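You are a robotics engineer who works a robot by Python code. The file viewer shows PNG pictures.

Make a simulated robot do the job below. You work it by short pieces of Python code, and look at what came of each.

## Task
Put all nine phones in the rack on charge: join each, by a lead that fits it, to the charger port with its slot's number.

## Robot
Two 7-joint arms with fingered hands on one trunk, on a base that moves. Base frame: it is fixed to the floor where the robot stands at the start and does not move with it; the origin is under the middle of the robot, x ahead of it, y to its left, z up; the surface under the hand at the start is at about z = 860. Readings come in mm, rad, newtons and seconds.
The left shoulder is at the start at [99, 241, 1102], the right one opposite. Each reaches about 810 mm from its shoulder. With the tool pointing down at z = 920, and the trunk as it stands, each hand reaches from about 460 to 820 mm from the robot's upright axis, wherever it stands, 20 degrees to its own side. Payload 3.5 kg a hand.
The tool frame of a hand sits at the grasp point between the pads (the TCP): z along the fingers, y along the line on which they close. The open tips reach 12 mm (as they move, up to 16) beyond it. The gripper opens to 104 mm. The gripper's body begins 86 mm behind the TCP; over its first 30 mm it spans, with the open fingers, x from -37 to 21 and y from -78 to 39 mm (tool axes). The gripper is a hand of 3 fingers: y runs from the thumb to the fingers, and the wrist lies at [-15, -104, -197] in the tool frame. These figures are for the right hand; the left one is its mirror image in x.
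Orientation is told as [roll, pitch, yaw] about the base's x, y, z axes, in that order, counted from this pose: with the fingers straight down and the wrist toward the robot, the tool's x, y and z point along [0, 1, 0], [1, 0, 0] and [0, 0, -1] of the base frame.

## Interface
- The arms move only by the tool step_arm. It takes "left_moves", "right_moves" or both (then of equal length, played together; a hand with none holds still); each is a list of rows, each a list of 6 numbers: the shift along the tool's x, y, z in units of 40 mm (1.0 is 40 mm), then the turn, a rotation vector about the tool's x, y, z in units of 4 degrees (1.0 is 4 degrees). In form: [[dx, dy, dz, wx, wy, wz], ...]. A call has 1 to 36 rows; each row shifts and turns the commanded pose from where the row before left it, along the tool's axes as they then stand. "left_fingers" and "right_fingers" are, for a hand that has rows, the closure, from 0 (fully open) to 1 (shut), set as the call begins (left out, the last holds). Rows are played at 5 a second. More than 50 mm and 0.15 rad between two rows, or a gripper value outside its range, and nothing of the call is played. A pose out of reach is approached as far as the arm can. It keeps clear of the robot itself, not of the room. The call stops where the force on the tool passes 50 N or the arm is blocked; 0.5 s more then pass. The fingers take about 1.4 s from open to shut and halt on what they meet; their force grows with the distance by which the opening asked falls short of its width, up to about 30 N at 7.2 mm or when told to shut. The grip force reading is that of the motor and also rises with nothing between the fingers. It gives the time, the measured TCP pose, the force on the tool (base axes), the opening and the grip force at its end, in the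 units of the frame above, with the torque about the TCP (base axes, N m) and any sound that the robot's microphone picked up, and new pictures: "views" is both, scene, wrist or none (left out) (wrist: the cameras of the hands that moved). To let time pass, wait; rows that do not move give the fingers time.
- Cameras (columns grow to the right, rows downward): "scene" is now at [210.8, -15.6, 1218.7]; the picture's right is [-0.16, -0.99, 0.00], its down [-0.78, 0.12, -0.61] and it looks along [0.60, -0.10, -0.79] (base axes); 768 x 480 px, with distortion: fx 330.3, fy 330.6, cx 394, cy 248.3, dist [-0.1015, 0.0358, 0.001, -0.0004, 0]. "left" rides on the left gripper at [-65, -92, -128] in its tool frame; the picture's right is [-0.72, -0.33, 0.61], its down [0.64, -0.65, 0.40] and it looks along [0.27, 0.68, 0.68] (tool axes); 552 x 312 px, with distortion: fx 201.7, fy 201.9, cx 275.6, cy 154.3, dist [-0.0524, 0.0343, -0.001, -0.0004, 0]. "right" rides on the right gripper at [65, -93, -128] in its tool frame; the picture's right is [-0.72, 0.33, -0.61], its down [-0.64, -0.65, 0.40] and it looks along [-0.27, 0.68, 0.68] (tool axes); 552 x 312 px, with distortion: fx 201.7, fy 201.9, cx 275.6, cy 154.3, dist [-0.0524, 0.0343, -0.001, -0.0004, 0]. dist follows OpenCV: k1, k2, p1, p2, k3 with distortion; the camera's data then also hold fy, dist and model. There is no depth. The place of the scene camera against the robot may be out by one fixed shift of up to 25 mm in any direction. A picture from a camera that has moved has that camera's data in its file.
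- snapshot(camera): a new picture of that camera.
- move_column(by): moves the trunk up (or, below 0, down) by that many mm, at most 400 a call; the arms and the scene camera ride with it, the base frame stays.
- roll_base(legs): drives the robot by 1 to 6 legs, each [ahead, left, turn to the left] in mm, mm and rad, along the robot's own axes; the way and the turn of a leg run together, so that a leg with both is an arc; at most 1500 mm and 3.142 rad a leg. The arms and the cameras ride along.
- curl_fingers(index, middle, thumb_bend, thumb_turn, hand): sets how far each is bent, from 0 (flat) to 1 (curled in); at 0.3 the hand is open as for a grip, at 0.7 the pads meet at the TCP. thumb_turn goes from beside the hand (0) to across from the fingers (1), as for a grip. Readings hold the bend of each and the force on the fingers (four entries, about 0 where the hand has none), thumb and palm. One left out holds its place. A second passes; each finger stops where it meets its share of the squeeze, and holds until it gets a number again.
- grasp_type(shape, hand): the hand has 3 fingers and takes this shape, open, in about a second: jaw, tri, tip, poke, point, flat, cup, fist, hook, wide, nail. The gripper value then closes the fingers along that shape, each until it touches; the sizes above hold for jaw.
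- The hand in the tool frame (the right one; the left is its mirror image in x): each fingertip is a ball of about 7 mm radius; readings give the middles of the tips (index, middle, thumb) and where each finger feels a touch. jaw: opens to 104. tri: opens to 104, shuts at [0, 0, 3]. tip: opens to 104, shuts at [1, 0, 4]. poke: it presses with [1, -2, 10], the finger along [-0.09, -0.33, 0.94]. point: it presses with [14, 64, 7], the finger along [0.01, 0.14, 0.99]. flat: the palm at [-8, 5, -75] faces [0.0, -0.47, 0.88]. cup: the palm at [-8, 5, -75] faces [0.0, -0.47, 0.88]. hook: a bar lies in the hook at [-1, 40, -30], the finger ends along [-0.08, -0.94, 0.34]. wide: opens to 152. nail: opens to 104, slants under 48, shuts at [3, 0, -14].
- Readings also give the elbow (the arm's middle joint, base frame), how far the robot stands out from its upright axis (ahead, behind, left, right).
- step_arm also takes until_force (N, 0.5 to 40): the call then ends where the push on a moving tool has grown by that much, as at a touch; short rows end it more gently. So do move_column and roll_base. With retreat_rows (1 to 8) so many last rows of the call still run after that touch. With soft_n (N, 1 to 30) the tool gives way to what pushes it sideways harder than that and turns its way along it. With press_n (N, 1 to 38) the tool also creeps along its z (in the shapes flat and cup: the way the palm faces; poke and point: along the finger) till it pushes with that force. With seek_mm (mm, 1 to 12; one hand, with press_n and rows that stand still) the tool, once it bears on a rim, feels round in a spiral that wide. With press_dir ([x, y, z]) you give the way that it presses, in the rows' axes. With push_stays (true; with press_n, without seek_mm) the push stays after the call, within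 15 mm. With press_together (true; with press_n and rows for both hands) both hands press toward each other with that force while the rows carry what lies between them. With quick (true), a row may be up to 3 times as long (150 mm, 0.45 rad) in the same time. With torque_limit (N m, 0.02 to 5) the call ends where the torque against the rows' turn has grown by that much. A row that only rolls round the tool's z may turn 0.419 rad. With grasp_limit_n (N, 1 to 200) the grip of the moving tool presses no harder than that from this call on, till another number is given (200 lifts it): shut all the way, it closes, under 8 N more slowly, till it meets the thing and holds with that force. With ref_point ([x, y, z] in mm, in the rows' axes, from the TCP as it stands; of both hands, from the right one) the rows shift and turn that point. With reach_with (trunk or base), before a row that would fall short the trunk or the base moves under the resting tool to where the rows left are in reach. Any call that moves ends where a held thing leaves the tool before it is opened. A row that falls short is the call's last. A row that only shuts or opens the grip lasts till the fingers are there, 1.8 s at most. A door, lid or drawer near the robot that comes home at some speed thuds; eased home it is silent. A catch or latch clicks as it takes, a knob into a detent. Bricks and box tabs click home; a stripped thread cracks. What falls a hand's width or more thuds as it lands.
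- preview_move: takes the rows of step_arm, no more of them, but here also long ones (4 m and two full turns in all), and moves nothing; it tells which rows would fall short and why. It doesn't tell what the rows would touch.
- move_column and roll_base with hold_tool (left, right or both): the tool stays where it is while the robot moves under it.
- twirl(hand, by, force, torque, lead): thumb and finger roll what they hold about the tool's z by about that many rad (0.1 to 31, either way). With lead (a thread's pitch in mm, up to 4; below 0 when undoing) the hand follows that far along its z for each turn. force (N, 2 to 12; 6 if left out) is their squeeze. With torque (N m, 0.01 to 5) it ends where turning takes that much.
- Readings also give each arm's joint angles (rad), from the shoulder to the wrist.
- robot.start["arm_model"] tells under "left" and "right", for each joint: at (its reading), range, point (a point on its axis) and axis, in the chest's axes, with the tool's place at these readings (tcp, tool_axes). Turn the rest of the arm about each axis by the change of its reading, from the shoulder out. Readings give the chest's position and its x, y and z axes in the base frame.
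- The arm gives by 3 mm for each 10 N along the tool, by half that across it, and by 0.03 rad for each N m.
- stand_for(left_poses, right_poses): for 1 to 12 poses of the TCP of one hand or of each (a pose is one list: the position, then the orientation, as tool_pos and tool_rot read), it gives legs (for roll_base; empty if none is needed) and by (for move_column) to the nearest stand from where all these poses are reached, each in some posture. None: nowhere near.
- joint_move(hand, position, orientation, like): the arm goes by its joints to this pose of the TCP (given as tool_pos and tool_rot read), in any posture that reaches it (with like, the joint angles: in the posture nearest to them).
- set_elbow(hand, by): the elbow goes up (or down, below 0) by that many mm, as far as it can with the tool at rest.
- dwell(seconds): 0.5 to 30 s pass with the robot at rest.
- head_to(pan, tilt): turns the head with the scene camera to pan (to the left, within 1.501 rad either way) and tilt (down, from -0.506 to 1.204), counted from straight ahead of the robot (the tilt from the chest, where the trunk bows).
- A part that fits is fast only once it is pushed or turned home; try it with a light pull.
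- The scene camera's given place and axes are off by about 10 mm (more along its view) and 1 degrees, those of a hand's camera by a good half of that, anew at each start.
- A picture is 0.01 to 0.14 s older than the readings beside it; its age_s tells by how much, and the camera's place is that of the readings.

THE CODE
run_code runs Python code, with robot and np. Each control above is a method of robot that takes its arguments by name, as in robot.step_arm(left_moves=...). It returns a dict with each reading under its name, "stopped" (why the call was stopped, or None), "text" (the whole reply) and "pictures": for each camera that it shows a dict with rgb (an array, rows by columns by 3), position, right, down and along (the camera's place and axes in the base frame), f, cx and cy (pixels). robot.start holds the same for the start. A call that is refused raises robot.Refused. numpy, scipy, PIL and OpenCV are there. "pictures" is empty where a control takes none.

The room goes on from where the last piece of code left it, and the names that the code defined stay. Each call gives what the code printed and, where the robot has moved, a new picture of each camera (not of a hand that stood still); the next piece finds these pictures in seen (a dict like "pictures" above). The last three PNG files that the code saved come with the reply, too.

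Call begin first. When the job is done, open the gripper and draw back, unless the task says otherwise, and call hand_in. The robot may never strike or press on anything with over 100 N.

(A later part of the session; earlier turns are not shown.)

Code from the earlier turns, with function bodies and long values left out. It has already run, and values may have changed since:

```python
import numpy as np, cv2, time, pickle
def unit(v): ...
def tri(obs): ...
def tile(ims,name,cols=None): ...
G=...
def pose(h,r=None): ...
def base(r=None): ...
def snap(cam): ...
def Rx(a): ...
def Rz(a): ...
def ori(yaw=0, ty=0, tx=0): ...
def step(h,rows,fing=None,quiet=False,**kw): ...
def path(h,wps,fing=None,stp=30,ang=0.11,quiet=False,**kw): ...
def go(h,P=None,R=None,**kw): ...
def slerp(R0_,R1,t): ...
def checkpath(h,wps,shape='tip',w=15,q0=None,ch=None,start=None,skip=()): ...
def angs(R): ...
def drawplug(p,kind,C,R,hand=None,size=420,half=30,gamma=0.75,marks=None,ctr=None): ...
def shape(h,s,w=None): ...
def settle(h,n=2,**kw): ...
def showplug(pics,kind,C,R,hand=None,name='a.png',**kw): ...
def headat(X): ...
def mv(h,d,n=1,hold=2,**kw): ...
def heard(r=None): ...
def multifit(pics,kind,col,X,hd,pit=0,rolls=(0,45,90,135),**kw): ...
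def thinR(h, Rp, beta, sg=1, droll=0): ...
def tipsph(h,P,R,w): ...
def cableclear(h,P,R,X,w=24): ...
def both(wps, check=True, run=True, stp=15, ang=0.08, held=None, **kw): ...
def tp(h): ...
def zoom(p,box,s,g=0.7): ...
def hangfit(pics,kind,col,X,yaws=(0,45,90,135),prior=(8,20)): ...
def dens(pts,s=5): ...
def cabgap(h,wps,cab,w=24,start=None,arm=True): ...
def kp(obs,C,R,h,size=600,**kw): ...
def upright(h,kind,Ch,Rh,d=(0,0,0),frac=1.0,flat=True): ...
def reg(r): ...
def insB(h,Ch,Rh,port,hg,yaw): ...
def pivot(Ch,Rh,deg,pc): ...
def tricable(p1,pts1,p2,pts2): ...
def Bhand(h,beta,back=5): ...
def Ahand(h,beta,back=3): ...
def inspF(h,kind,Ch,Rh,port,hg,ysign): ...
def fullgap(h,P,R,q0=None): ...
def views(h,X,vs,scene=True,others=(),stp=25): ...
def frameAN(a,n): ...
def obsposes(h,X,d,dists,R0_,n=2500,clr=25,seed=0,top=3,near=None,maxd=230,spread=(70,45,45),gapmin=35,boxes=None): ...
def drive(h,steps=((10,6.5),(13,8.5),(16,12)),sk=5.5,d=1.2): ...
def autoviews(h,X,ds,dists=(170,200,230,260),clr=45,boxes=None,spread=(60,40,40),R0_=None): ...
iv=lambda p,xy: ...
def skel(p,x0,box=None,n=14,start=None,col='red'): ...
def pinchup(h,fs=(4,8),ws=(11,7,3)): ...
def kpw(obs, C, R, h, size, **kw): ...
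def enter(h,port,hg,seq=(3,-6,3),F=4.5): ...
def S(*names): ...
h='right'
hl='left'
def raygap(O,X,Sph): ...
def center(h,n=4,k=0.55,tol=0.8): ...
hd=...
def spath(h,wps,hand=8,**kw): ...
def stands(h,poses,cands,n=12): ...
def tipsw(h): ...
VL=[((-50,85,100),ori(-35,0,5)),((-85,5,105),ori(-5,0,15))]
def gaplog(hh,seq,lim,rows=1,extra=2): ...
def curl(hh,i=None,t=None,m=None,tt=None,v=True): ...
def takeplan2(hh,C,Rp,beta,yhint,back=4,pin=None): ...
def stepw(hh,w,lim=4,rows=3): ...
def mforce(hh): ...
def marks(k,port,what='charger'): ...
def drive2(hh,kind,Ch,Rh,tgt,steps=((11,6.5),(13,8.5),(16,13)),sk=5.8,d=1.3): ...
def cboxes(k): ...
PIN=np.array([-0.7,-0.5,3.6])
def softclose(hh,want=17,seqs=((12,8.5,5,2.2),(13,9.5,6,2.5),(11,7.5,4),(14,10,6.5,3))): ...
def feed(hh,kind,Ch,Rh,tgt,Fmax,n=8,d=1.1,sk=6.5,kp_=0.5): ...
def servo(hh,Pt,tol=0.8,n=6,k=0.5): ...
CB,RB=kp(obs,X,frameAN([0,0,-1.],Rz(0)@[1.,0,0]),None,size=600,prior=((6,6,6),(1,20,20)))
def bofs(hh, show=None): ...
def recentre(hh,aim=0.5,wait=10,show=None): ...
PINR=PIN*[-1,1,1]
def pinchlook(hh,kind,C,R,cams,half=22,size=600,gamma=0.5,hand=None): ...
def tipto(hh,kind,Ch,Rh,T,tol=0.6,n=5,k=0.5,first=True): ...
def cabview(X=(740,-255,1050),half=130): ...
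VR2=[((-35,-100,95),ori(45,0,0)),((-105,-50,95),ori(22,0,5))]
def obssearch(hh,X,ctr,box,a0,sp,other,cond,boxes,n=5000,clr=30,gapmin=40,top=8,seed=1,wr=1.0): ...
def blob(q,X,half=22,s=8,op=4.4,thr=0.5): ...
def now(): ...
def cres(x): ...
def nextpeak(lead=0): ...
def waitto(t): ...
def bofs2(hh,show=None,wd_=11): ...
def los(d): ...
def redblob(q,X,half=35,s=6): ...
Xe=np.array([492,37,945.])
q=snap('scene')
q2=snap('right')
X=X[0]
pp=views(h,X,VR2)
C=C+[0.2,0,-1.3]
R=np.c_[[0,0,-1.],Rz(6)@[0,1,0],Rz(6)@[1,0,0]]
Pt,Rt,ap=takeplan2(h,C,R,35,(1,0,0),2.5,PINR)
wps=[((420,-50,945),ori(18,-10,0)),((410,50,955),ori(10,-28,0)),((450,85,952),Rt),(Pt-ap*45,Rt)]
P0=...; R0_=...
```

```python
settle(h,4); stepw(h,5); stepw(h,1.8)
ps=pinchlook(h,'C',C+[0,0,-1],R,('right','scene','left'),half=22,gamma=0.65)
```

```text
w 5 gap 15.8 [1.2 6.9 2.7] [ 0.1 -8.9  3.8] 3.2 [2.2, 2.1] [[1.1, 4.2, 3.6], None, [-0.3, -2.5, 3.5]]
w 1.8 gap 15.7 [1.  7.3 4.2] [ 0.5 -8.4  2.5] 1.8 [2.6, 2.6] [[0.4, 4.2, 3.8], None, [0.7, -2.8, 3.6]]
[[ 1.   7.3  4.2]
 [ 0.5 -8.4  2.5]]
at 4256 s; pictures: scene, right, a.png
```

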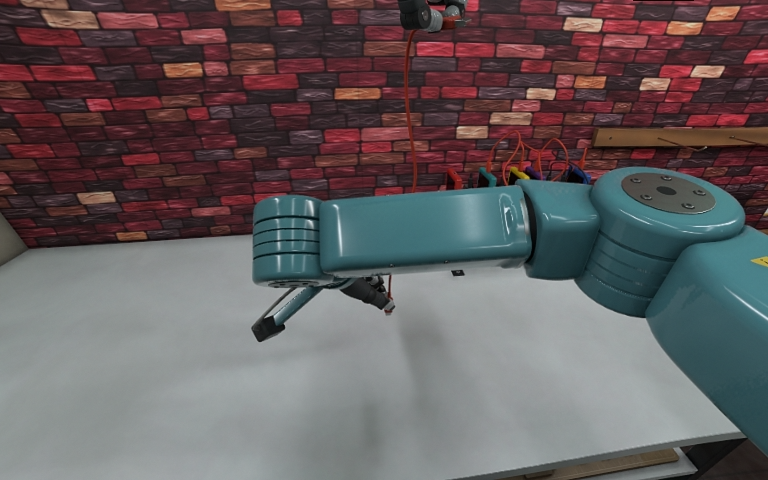

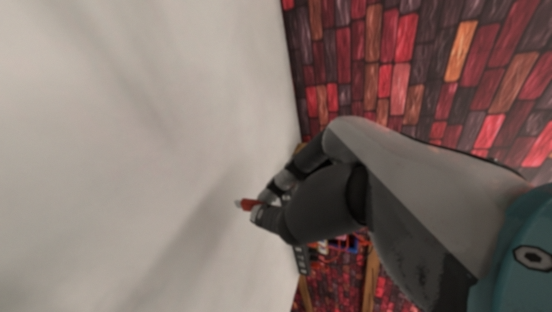

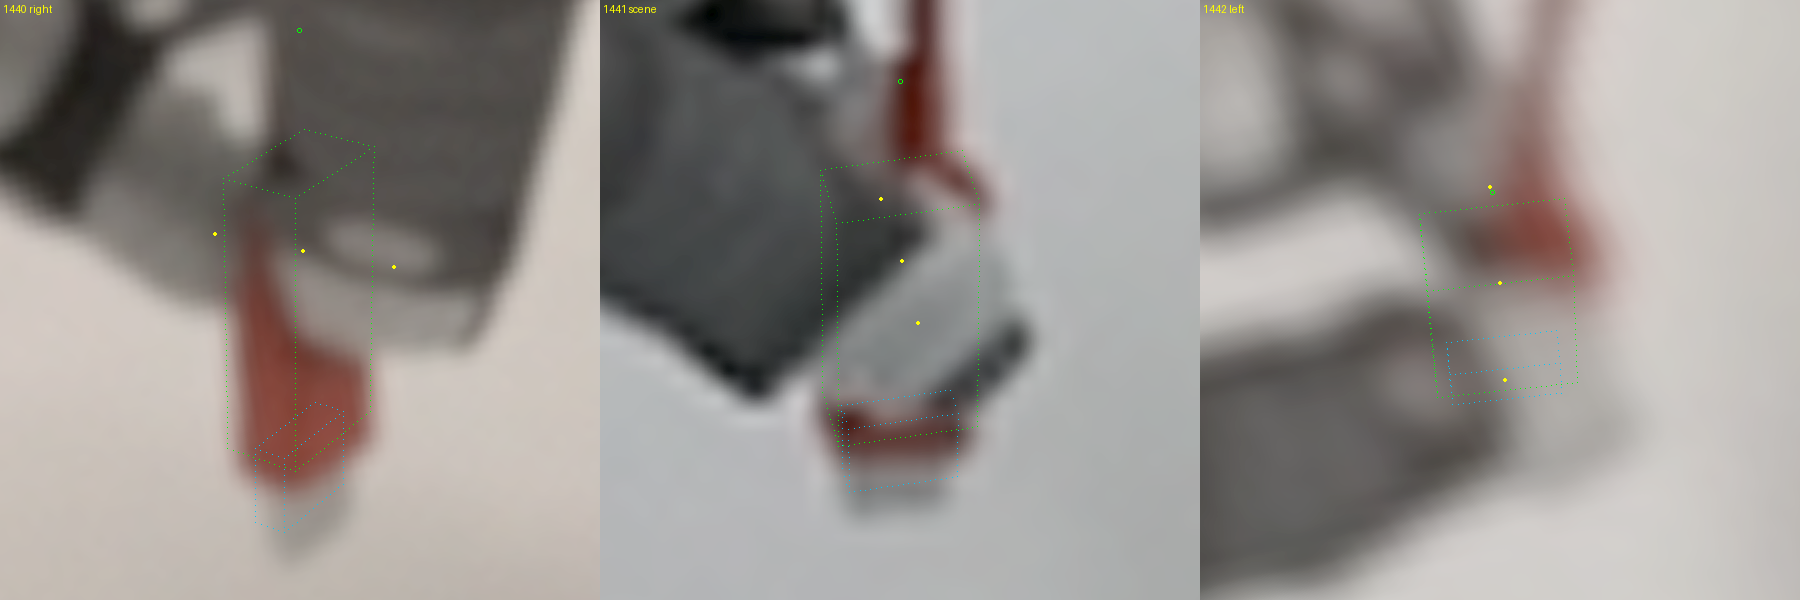

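```python
for f in (6,9): step(h,[[0]*6]*3,fing=1.0,grasp_limit_n=f,quiet=True)
tp(h)
P,Rh_=pose(h); CCh=Rh_.T@(C+[0,-0.3,-2.6]-P); RCh=Rh_.T@(Rx(4)@R); print(CCh,RCh.round(2))
wps=[(None,((492,22,1010),ori(15,-33,0))),(((490,90,1245),ori(-40,0,-5)),((490,-20,1040),ori(50,-22,0))),(((540,150,1170),ori(-55,0,0)),((480,-20,1130),ori(70,0,0)))]
both(wps,stp=12); headat((520,60,1130)); tp(h)
```

```text
right tip [0.7, 1.0, 0.7, 1.0] [[2.3, 6.7, 4.2], [-9.1, -2.6, -58.3], [-0.8, -7.1, 3.2]] 0.4 [8.1, 8.1] [[0.6, 4.5, 4.1], None, [0.2, -2.3, 3.0]]
[ 3.73 -0.32  8.3 ] [[ 0.63  0.78 -0.01]
 [ 0.01  0.    1.  ]
 [ 0.78 -0.63 -0.  ]]
{'gap': 55.6, 'len': 305, 'err': 0.2, 'clr': (106.8, 'table', 28, 'right')}
t4263 l P[ 539.8  149.7 1171.6] F[-0.7 -0.5 -0.3] w11.0 ff(7.3, 0.1, 7.2) | stops so far: 1 err 1.6
t4263 r P[ 479.4  -19.9 1129.6] F[-0.7 -0.3 -0.2] w0.8 ff(8.4, 0.0, 8.3) | stops so far: 1 err 0.7
right tip [0.7, 1.0, 0.7, 1.0] [[1.0, 6.7, 3.8], [-9.1, -2.6, -58.3], [-0.8, -7.1, 3.2]] 0.8 [8.2, 8.3] [[0.9, 4.7, 3.7], None, [1.1, -2.0, 3.5]]
at 4264 s; pictures: scene, right, left
```

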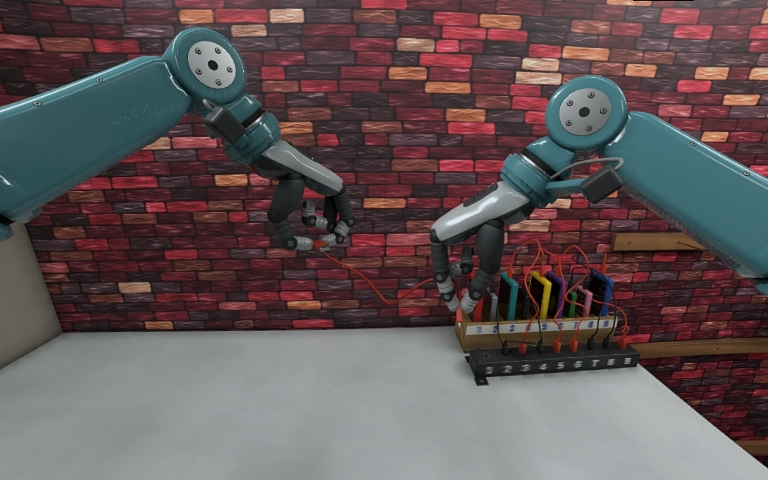

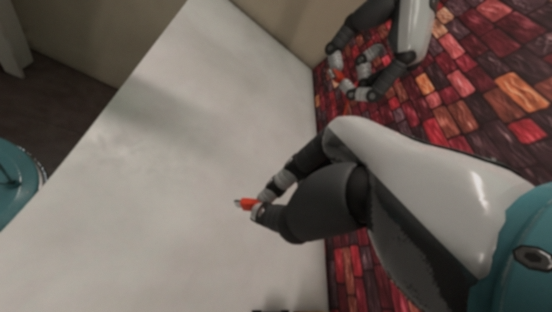

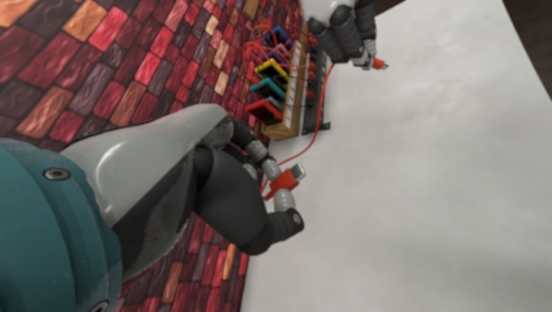

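```python
both([(((525,80,1050),ori(-65,0,0)),((470,0,1275),ori(55,22,0)))],stp=12)
print(mforce(hl),mforce(h))
for w in (17,22,32): step(hl,[[0]*6]*3,fing=1-w/103.,quiet=True)
P,R_=pose(hl); go(hl,P+[-15,55,20],R_,stp=8); go(hl,P+[-30,110,10],R_,stp=12)
tp(h); print(heard()); headat((510,0,1080)); shape(hl,'tip',24); reg(robot.dwell(seconds=8))
ims=[]
for i in range(3):
    q=snap('scene'); ims.append(drawplug(q,None,np.array([510,-15,1010.]),RB,None,half=90,size=500)); reg(robot.dwell(seconds=1.0))
tile(ims,'a.png',3)
```

```text
{'gap': 70.8, 'len': 245, 'err': 0.3, 'clr': (189.5, 'table', 28, 'left')}
t4268 l P[ 525.7   82.6 1050.1] F[ 0.5 -0.1 -0.3] w10.7 ff(6.8, 0.1, 6.3) | stops so far: 1 err 2.7
t4268 r P[ 469.5    1.9 1275.4] F[0.5 0.2 0.5] w0.8 ff(8.3, 0.0, 8.2) | stops so far: 1 err 2.0
[ 0.54 -0.06 -0.3 ] [0.45 0.23 0.5 ]
t4274 l P[ 510.1  136.4 1069.2] F[-0.1  0.3  0.2] w32.5 ff(0.1, 0.0, 0.0) | stops so far: 1 err 1.5 mm 0.0 deg
t4276 l P[ 494.5  193.1 1060.2] F[-0.1 -0.   1.1] w32.5 ff(0.1, 0.1, 0.1) | stops so far: 1 err 1.3 mm 0.0 deg
right tip [0.7, 1.0, 0.71, 1.0] [[1.3, 6.2, 3.1], [-9.1, -2.6, -58.3], [0.4, -7.2, 3.5]] 1.7 [8.6, 8.6] [[1.7, 4.0, 2.8], None, [0.1, -2.9, 3.0]]
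[]
at 4292 s; pictures: scene, right, left, a.png
```

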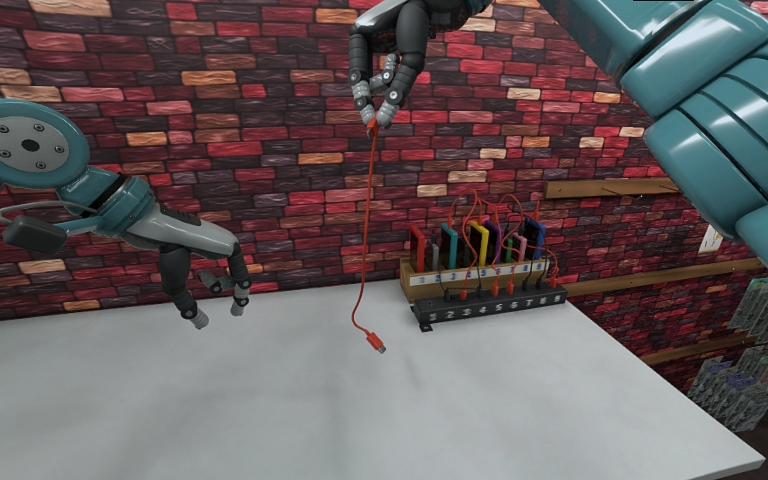

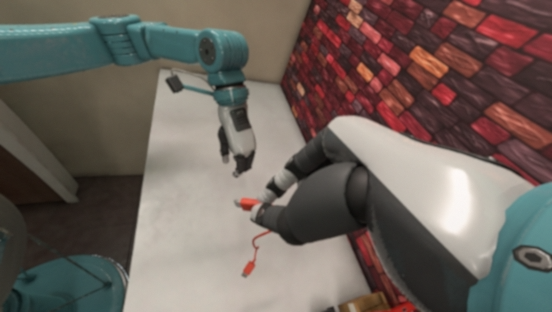

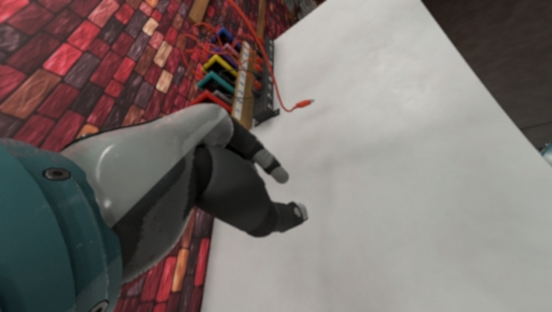

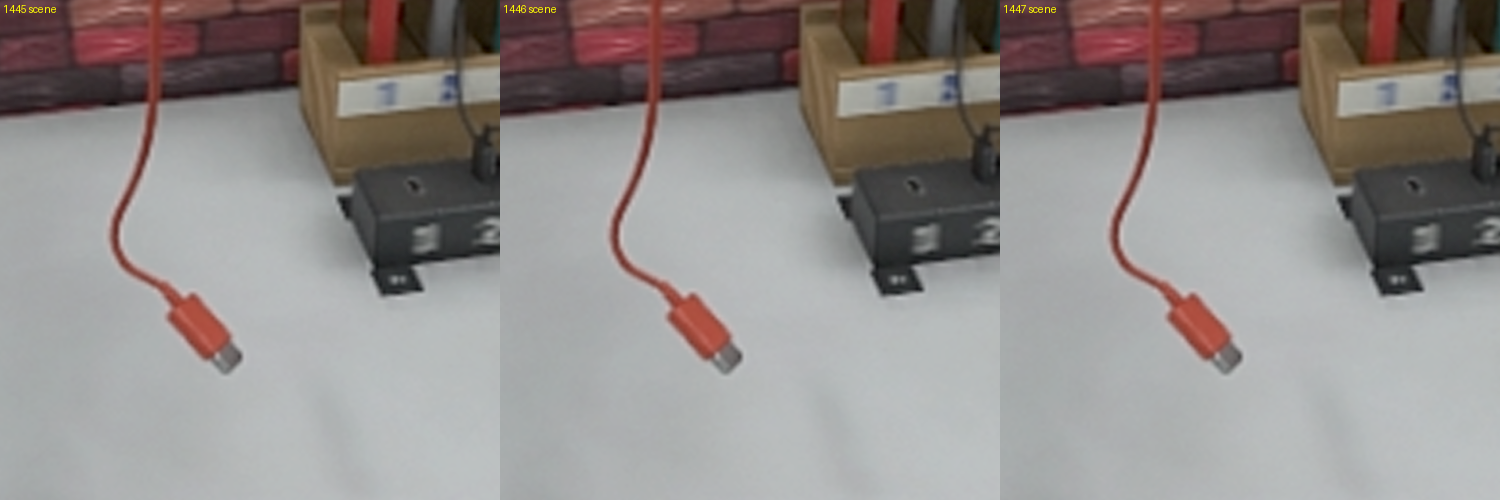

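```python
ps=[snap('scene'),snap('left'),snap('right')]
Xb=tri([(ps[0],(368,333)),(ps[1],(296,106)),(ps[2],(253,261))]); Xt=tri([(ps[0],(383,351)),(ps[1],(313,101)),(ps[2],(245,276))]); print(Xb,Xt)
X=Xb[0]+(Xt[0]-Xb[0])*0.38; a=unit(Xt[0]-Xb[0]); print(X,a)
pp=views(hl,X,VL,others=[X+[20,30,0]])
hd=np.degrees(np.arctan2(a[1],a[0])); pit=np.degrees(np.arcsin(-a[2]))
C,R=multifit(pp+[snap('right')],'A','red',X,hd,pit,verbose=False); print(C,R.T.round(2),G.cost)
showplug(pp+[G.last['right']],'A',C,R,None,half=30,size=480,gamma=0.7)
```

```text
(array([530.44,  10.76, 976.12]), [array([-0.3,  0.1]), array([ 0.1, -0.2]), array([0.2, 0.1])]) (array([513.12,  -9.16, 951.25]), [array([0.4, 1. ]), array([-1.6,  0.1]), array([-0.7, -0.2])])
[523.86   3.19 966.67] [-0.48 -0.55 -0.69]
view [577.  93. 922.] cable 44.7 gap (155.4, np.float64(0.1)) (59.1, 'table', 28) 0.0 True
view [499.  67. 915.] cable 5.5 gap (114.1, np.float64(0.1)) (48.2, 'table', 28) 0.1 True
Traceback (most recent call last):
  File "code586", line 4, in <module>
    pp=views(hl,X,VL,others=[X+[20,30,0]])
  File "code175", line 11, in views
    assert cc>12 and fg[0]>15 and cp['hand'][0]>10 and cp['err']<8
           ^^^^^^^^^^^^^^^^^^^^^^^^^^^^^^^^^^^^^^^^^^^^^^^^^^^^^^^
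AssertionError
at 4294 s; pictures: scene, left
```

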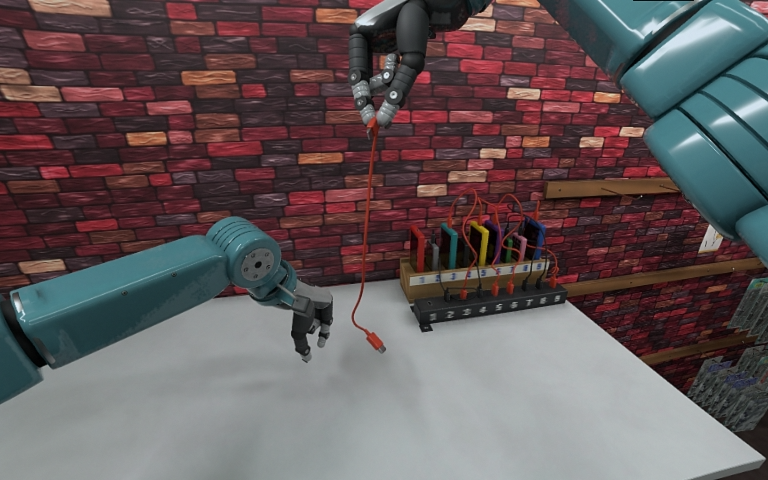

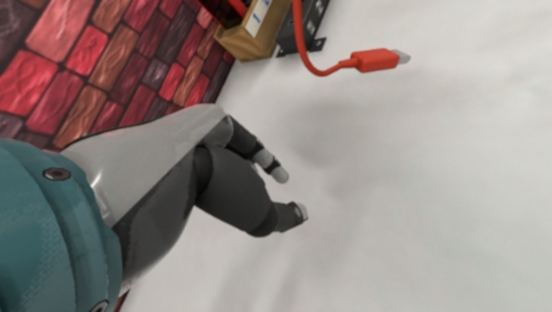

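```python
pp=[snap('left'),snap('scene'),snap('right')]
hd=np.degrees(np.arctan2(a[1],a[0])); pit=np.degrees(np.arcsin(-a[2]))
C,R=multifit(pp,'A','red',X,hd,pit,verbose=False); print(C,R.T.round(2),G.cost)
showplug(pp,'A',C,R,None,half=30,size=600,gamma=0.7)
for sg in (1,-1):
    Rt=thinR(hl,R,40,sg); print(sg,angs(Rt).round(0),'z',Rt[:,2].round(2),'y',Rt[:,1].round(2))
```

```text
[521.61   2.47 967.58] [[-0.59 -0.56 -0.58]
 [ 0.77 -0.61 -0.19]
 [-0.24 -0.56  0.79]] 65.09344145066494
1 [-96.  13. -54.] z [ 0.04 -0.82 -0.57] y [-0.24 -0.56  0.79]
-1 [14. 31. 68.] z [-0.95 -0.04 -0.32] y [ 0.24  0.56 -0.79]
at 4294 s; pictures: a.png
```

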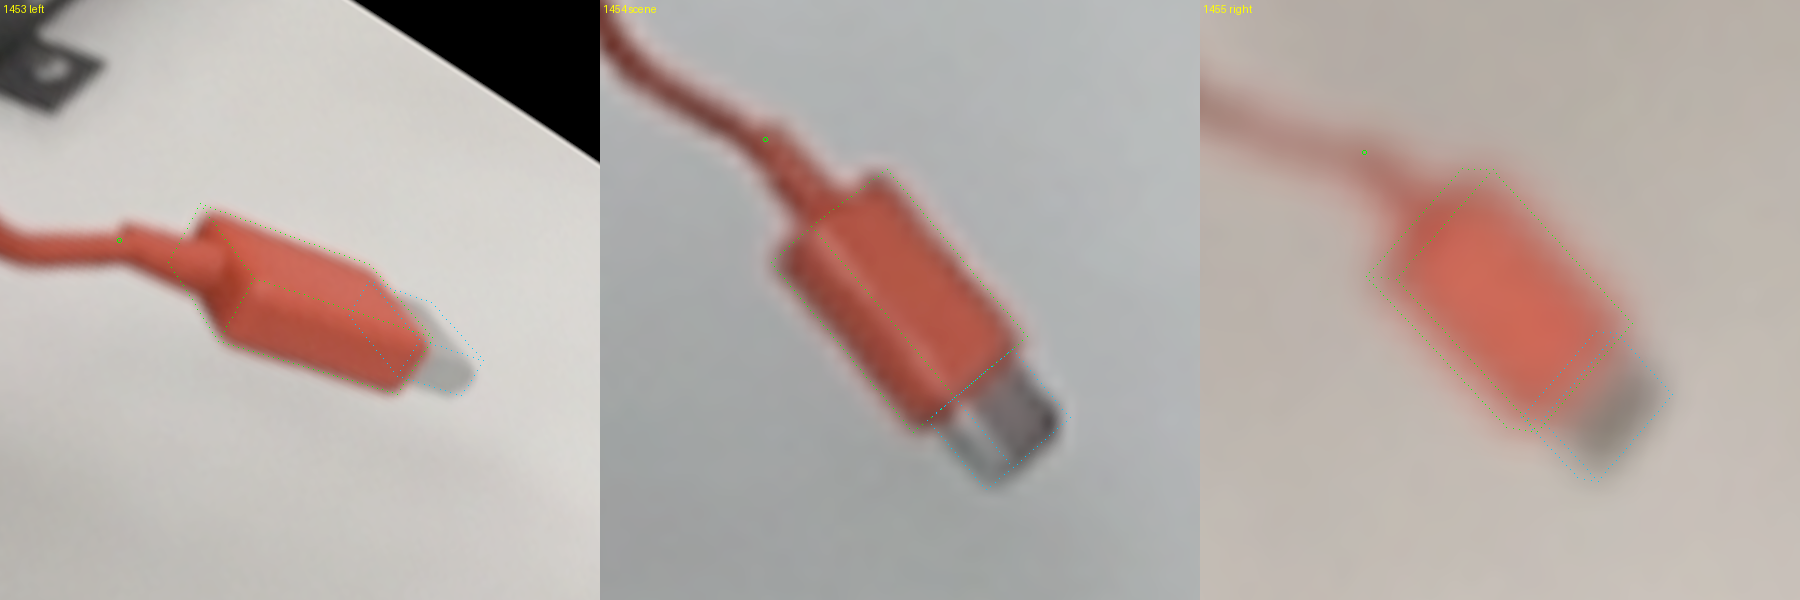

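```python
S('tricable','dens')
Pt,Rt,ap=takeplan2(hl,C,R,40,R[:,2],2.5,PIN); print(Pt,angs(Rt))
o=stands(hl,[(Pt-Rt[:,2]*50,Rt),(Pt,Rt)],[(base()[0],base()[1],0,0)],n=6)
cp=checkpath(hl,[((540,130,990),slerp(pose(hl)[1],Rt,0.5)),(Pt-Rt[:,2]*70,Rt),(Pt,Rt)]); print(cp,fullgap(hl,Pt,Rt))
tile([zoom(pp[0],(250,0,430,110),5),zoom(pp[1],(330,260,420,370),5)],'a.png',2)
```

```text
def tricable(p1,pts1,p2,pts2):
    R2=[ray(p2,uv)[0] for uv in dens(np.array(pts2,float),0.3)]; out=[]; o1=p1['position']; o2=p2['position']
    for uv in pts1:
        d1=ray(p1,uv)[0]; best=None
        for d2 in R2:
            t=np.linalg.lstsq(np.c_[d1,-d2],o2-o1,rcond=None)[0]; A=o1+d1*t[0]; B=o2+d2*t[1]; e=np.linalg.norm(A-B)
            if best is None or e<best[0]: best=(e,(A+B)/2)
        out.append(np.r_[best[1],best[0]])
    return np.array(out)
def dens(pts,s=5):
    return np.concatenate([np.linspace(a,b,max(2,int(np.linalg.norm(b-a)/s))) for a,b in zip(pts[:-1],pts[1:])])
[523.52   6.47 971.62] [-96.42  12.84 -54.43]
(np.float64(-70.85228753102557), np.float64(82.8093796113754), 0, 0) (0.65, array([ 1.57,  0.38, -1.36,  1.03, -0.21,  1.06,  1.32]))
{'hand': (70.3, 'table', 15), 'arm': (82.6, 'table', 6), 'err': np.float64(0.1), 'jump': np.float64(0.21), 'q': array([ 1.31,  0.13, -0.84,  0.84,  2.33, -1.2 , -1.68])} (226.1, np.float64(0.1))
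at 4294 s; pictures: a.png
```

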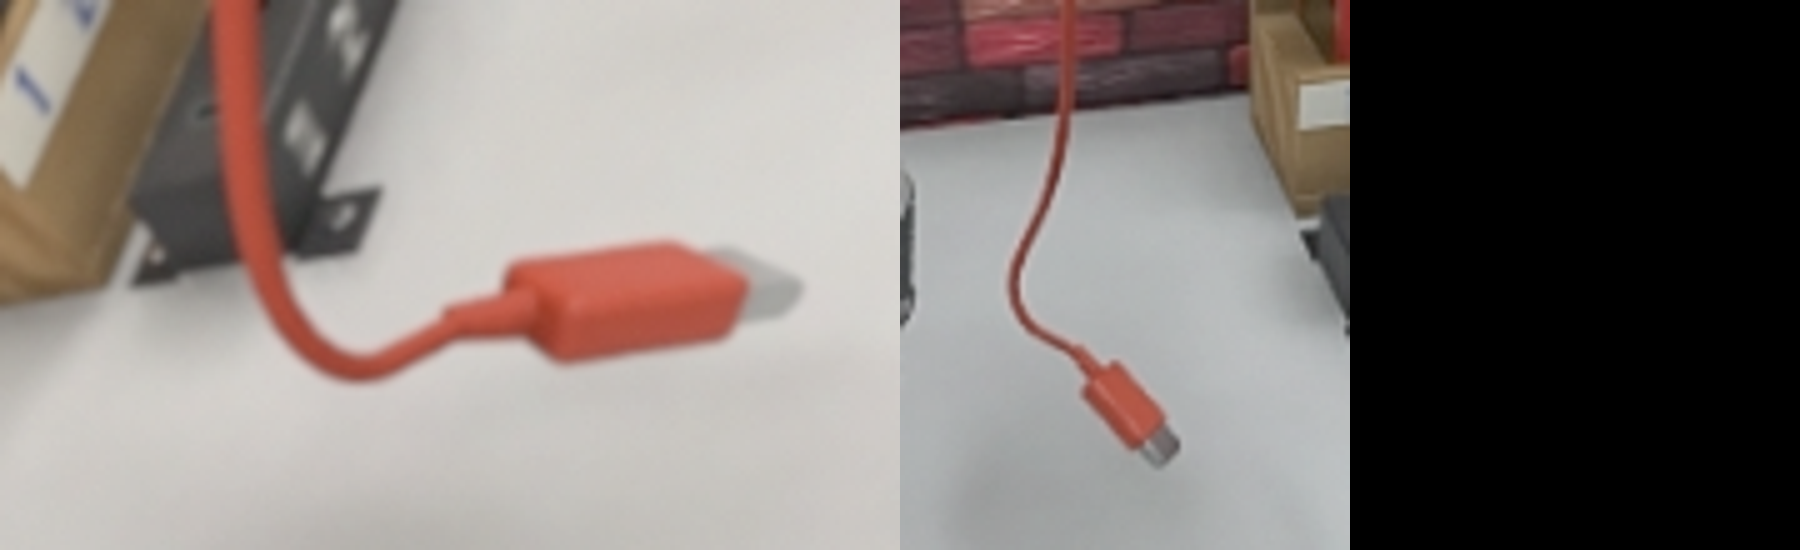

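```python
L=np.array([(445,325),(400,355),(355,368),(305,335),(265,260),(240,150),(235,10)])/5+[250,0]
Sx=np.array([(1080,348),(1050,337),(1025,320),(1014,285),(1022,250),(1045,205),(1062,140),(1068,60),(1070,0)])-[900,0]; Sx=Sx/5+[330,260]
cab=tricable(pp[0],L,pp[1],Sx); print(cab.round(0))
cab=np.r_[cab[:,:3],[[505,-20,1270.]]]
ex_=-Rt[:,0]  # camera side of the hand
for name,Pa in (('along z',Pt-Rt[:,2]*50),('from camera side',Pt-Rt[:,2]*25+ex_*35),('mix',Pt-Rt[:,2]*45+ex_*22)):
    wps=[((540,135,975),slerp(pose(hl)[1],Rt,0.5)),((490,95,1000),Rt),(Pa,Rt),(Pt,Rt)]
    print(name,cabgap(hl,wps,cab),checkpath(hl,wps)['err'])
```

```text
[[ 536.   13.  978.    1.]
 [ 545.   12.  971.    1.]
 [ 540.   24.  985.    0.]
 [ 538.   29.  997.    0.]
 [ 536.   30. 1008.    0.]
 [ 533.   28. 1018.    0.]
 [ 529.   25. 1027.    0.]]
along z [(55.9, 6), (61.7, 46), (9.8, 46), (-3.8, 40)] 0.2
from camera side [(55.9, 6), (61.7, 46), (34.2, 40), (-2.7, 39)] 0.2
mix [(55.9, 6), (61.7, 46), (31.4, 46), (-2.7, 39)] 0.2
at 4294 s; pictures: none, as the robot has not moved
```

```python
cab2=np.delete(cab,1,0)
for b in (40,44,48):
    for dr in (0,8,-8):
        Pt,Rt,ap=takeplan2(hl,C,R@Rx(dr),b,R[:,2],2.0,PIN); ex_=-Rt[:,0]
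        print(b,dr,cabgap(hl,[(Pt,Rt)],cab2,w=18,start=(Pt-Rt[:,2]*25+ex_*35,Rt),arm=False),cabgap(hl,[(Pt,Rt)],cab2,w=6,start=(Pt,Rt),arm=False))
S_=tipsph(hl,np.zeros(3),np.eye(3),18); print(S_[36:48].round(0))
```

```text
40 0 [(-2.8, 39)] [(-2.8, 39)]
40 8 [(1.4, 43)] [(1.4, 43)]
40 -8 [(-6.2, 39)] [(-6.2, 39)]
44 0 [(0.7, 39)] [(0.7, 39)]
44 8 [(3.9, 40)] [(3.9, 40)]
44 -8 [(-3.6, 39)] [(-3.6, 39)]
48 0 [(4.3, 39)] [(4.3, 39)]
48 8 [(6.5, 40)] [(6.5, 40)]
48 -8 [(0.1, 39)] [(0.1, 39)]
[[  0. -27. -14.   8.]
 [ 14.  32. -76.   8.]
 [ 13.  32. -63.   8.]
 [ 13.  33. -51.   8.]
 [ 12.  33. -38.   8.]
 [ 12.  33. -38.   8.]
 [ 11.  24. -38.   8.]
 [ 11.  15. -38.   7.]
 [ 10.   6. -38.   7.]
 [  9.  -4. -47.   7.]
 [  1.  15.   4.   8.]
 [  0. -16.   3.   9.]]
at 4294 s; pictures: none, as the robot has not moved
```

```python
Rr=R@Rx(5); C=C+[0,0,-0.5]
Pt,Rt,ap=takeplan2(hl,C,Rr,45,R[:,2],2.0,PIN); ex_=-Rt[:,0]; Pa=Pt-Rt[:,2]*25+ex_*35
wps=[((540,135,975),slerp(pose(hl)[1],Rt,0.5)),((490,95,1000),Rt),(Pa,Rt)]
print(cabgap(hl,wps+[(Pt,Rt)],cab2,w=22))
shape(hl,'tip',22); spath(hl,wps,stp=15,quiet=True); settle(hl,3)
ps=pinchlook(hl,'A',C,R,('left','scene','right'),half=34,gamma=0.65)
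```

```text
[(55.5, 6), (63.1, 46), (41.8, 40), (4.0, 40)]
[[  0.6  17.9   4.5]
 [  0.3 -18.5   3.5]]
at 4300 s; pictures: scene, left, a.png
```

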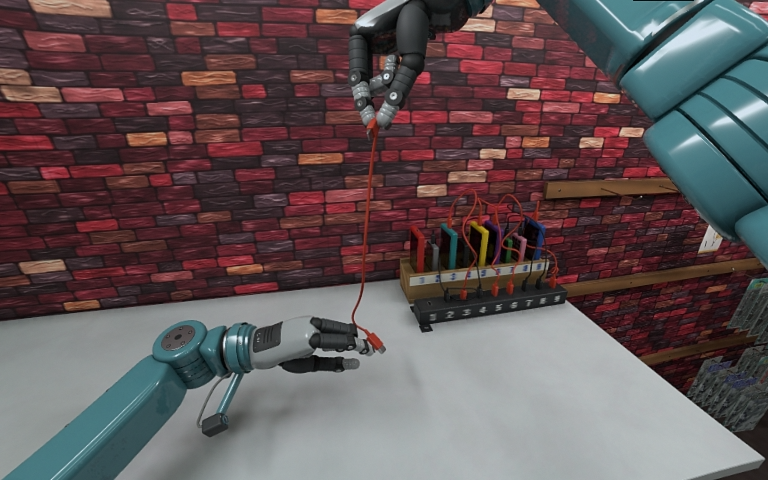

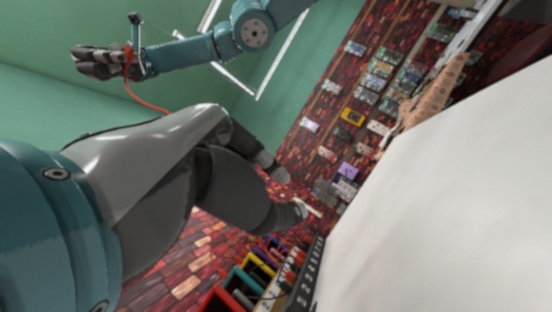

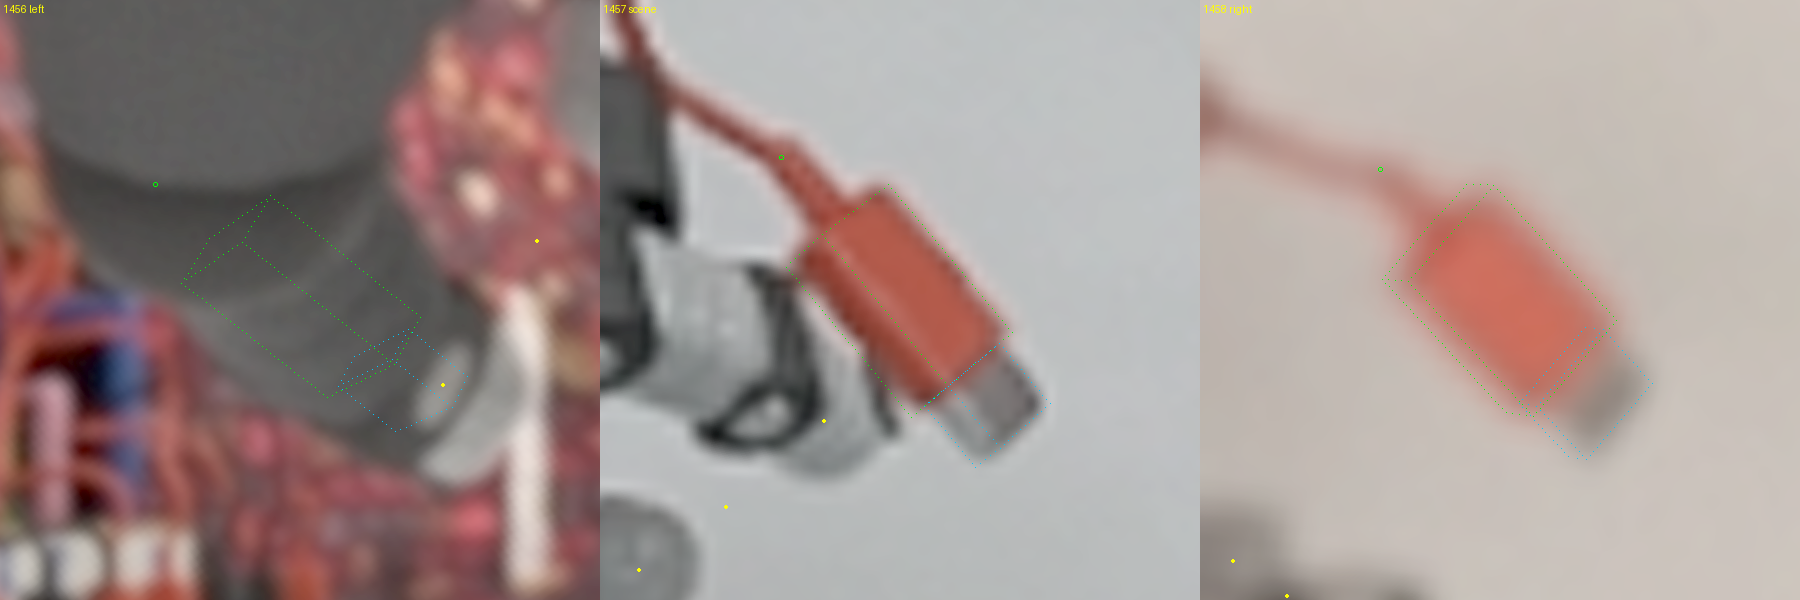

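```python
go(hl,Pt+0.3*(Pa-Pt),Rt,stp=5,quiet=True); go(hl,Pt,Rt,stp=3,quiet=True); servo(hl,Pt); stepw(hl,15); settle(hl,8)
ps=pinchlook(hl,'A',C,R,('left','scene','right'),half=24,gamma=0.65)
```

```text
servo 4 [-0.1 -0.4 -0.7]
w 15 gap 29.5 [-1.  14.   3.6] [ -0.4 -15.5   3.4] 15.7 [0.0, 0.0] None
[[ -1.   14.    3.6]
 [ -0.4 -15.5   3.4]]
at 4310 s; pictures: scene, left, a.png
```

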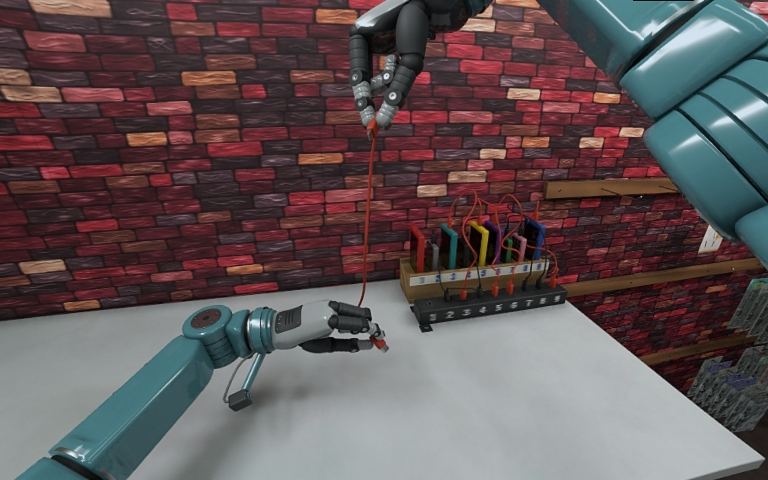

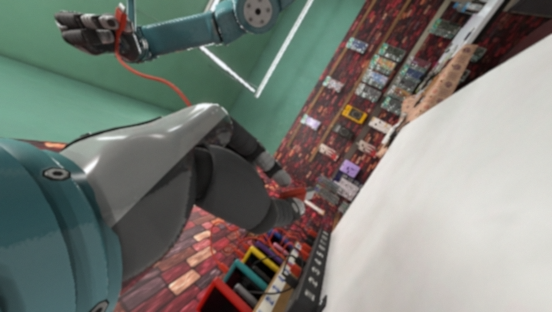

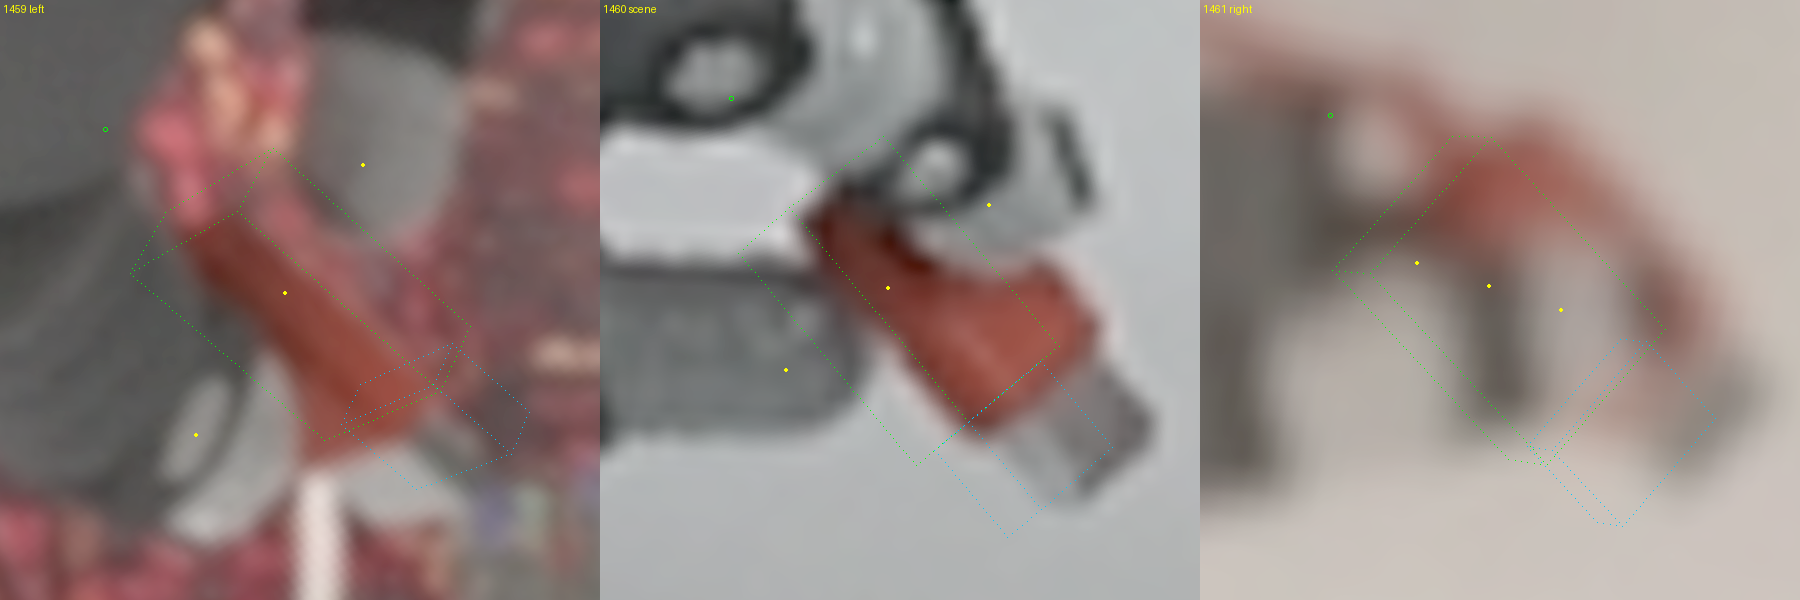

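```python
Pt,Rt,ap=takeplan2(hl,C,Rr,56,R[:,2],2.0,PIN); print(cabgap(hl,[(Pt,Rt)],cab2,w=15,start=(Pt,Rt),arm=False),checkpath(hl,[(Pt,Rt)])['err'])
go(hl,Pt,Rt,stp=3,quiet=True); servo(hl,Pt); settle(hl,14)
ps=pinchlook(hl,'A',C,R,('left','scene','right'),half=24,gamma=0.65)
```

```text
[(11.3, 40)] 0.0
servo 2 [-0.4  0.6 -0.3]
[[ -1.   14.    3.6]
 [ -0.4 -15.5   3.4]]
at 4315 s; pictures: scene, left, a.png
```

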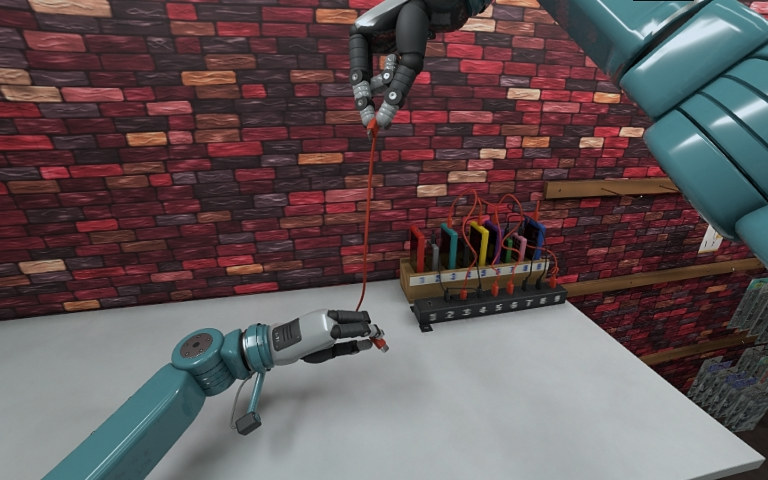

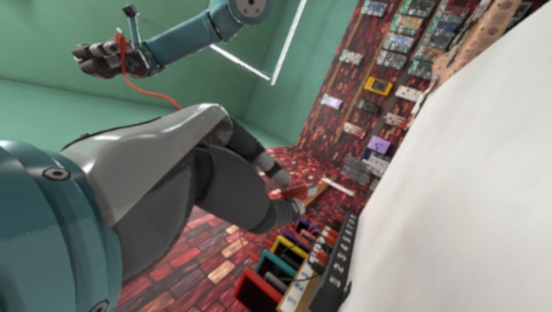

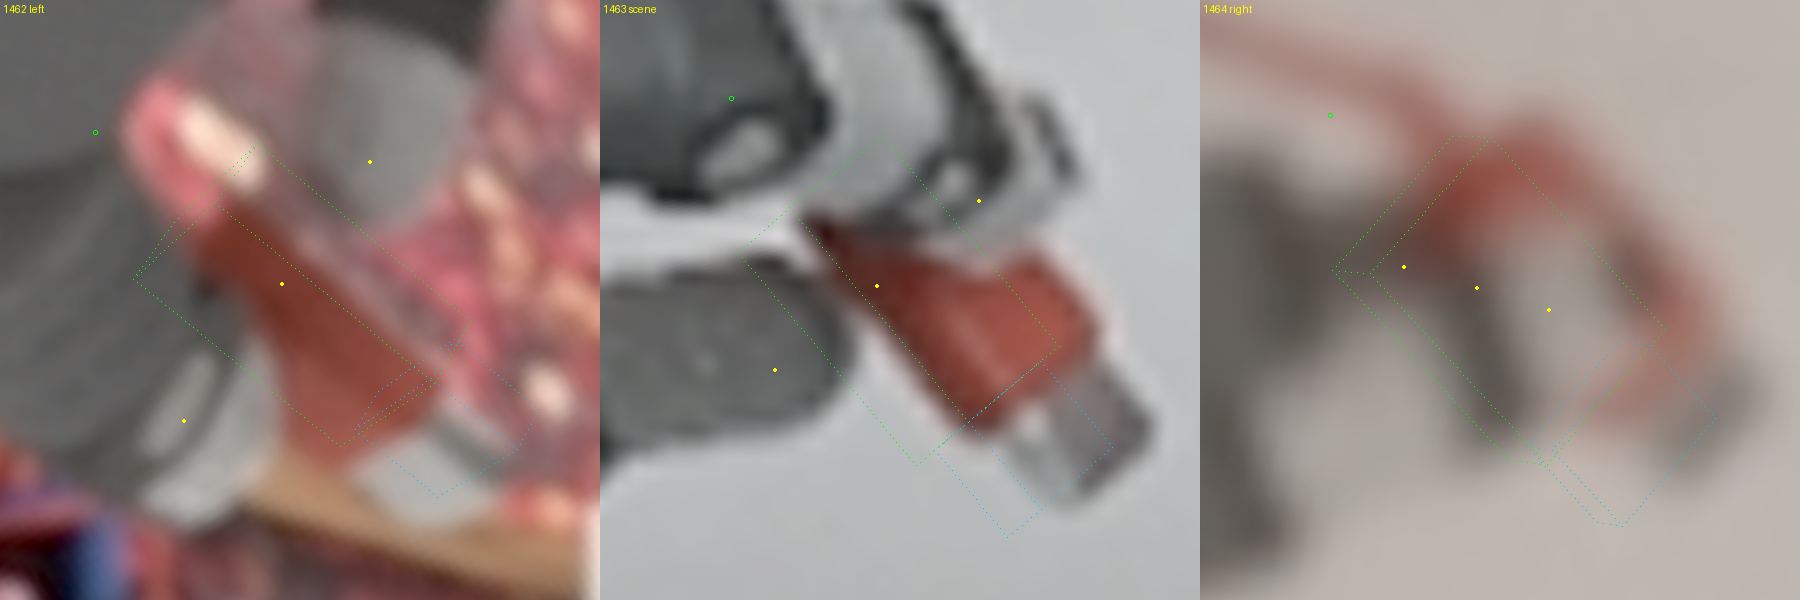

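```python
C=C+[3.6,-4.3,-0.6]
Pt,Rt,ap=takeplan2(hl,C,Rr,54,R[:,2],2.0,PIN)
go(hl,Pt,Rt,stp=2,quiet=True); servo(hl,Pt); settle(hl,10)
ps=pinchlook(hl,'A',C,R,('left','scene','right'),half=24,gamma=0.65)
```

```text
servo 5 [-0.7  0.3  0.6]
[[ -1.   14.    3.6]
 [ -0.4 -15.5   3.4]]
at 4324 s; pictures: scene, left, a.png
```

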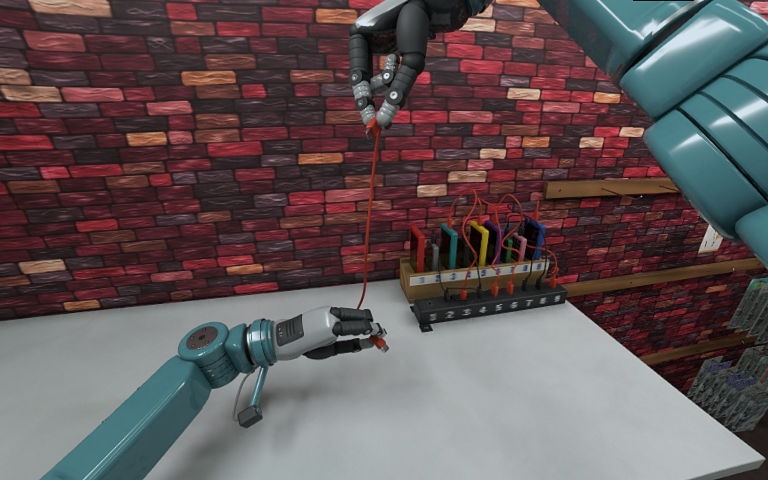

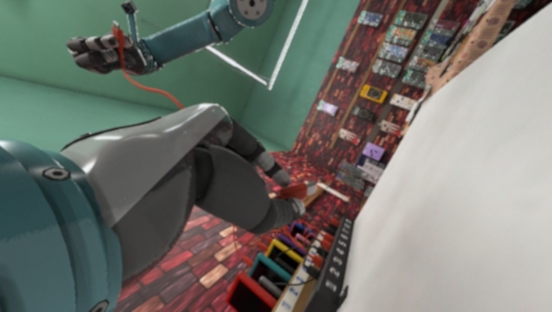

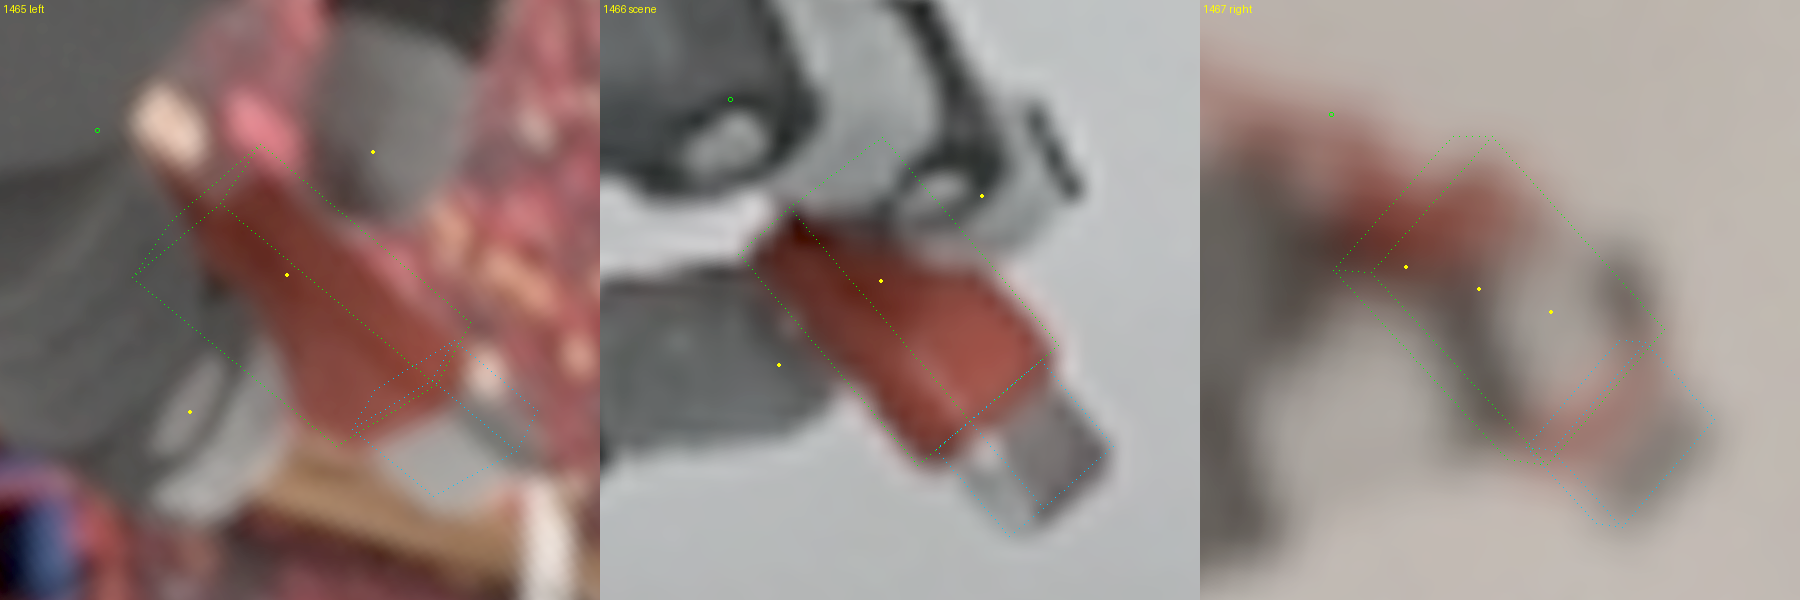

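```python
mv(hl,R[:,0]*0.8+R[:,1]*0.6,hold=4)
ok=softclose(hl,seqs=((9,5.5,2.2),)); print(ok)
ps=pinchlook(hl,'A',C,R,('left','scene','right'),half=24,gamma=0.65)
if ok:
    for w in (5.5,2.2): stepw(hl,w)
    for f in (7,10): step(hl,[[0]*6]*3,fing=1.0,grasp_limit_n=f,quiet=True)
    tp(hl)
```

```text
w 9 gap 20.0 [-1.   9.1  3.1] [  0.4 -10.9   3.2] 8.4 [1.8, 1.8] [[-1.6, 4.0, 2.7], None, [-0.3, -4.9, 2.7]]
True
[[ -1.    9.1   3.1]
 [  0.4 -10.9   3.2]]
w 5.5 gap 18.6 [-1.9  7.7  4.2] [  0.4 -10.9   3.2] 7.0 [1.9, 1.8] [[-0.4, 2.5, 2.8], None, [0.3, -5.4, 2.9]]
w 2.2 gap 18.8 [-1.2  7.9  3.8] [  0.4 -10.9   3.2] 4.8 [3.7, 3.6] [[-0.7, 3.0, 3.3], None, [0.3, -5.1, 3.0]]
left tip [0.69, 1.0, 0.68, 1.0] [[-1.2, 7.9, 3.8], [9.2, -2.2, -58.8], [0.2, -10.0, 2.9]] 3.6 [8.8, 8.8] [[-1.1, 3.3, 3.7], None, [0.1, -5.1, 2.9]]
at 4331 s; pictures: scene, left, a.png
```

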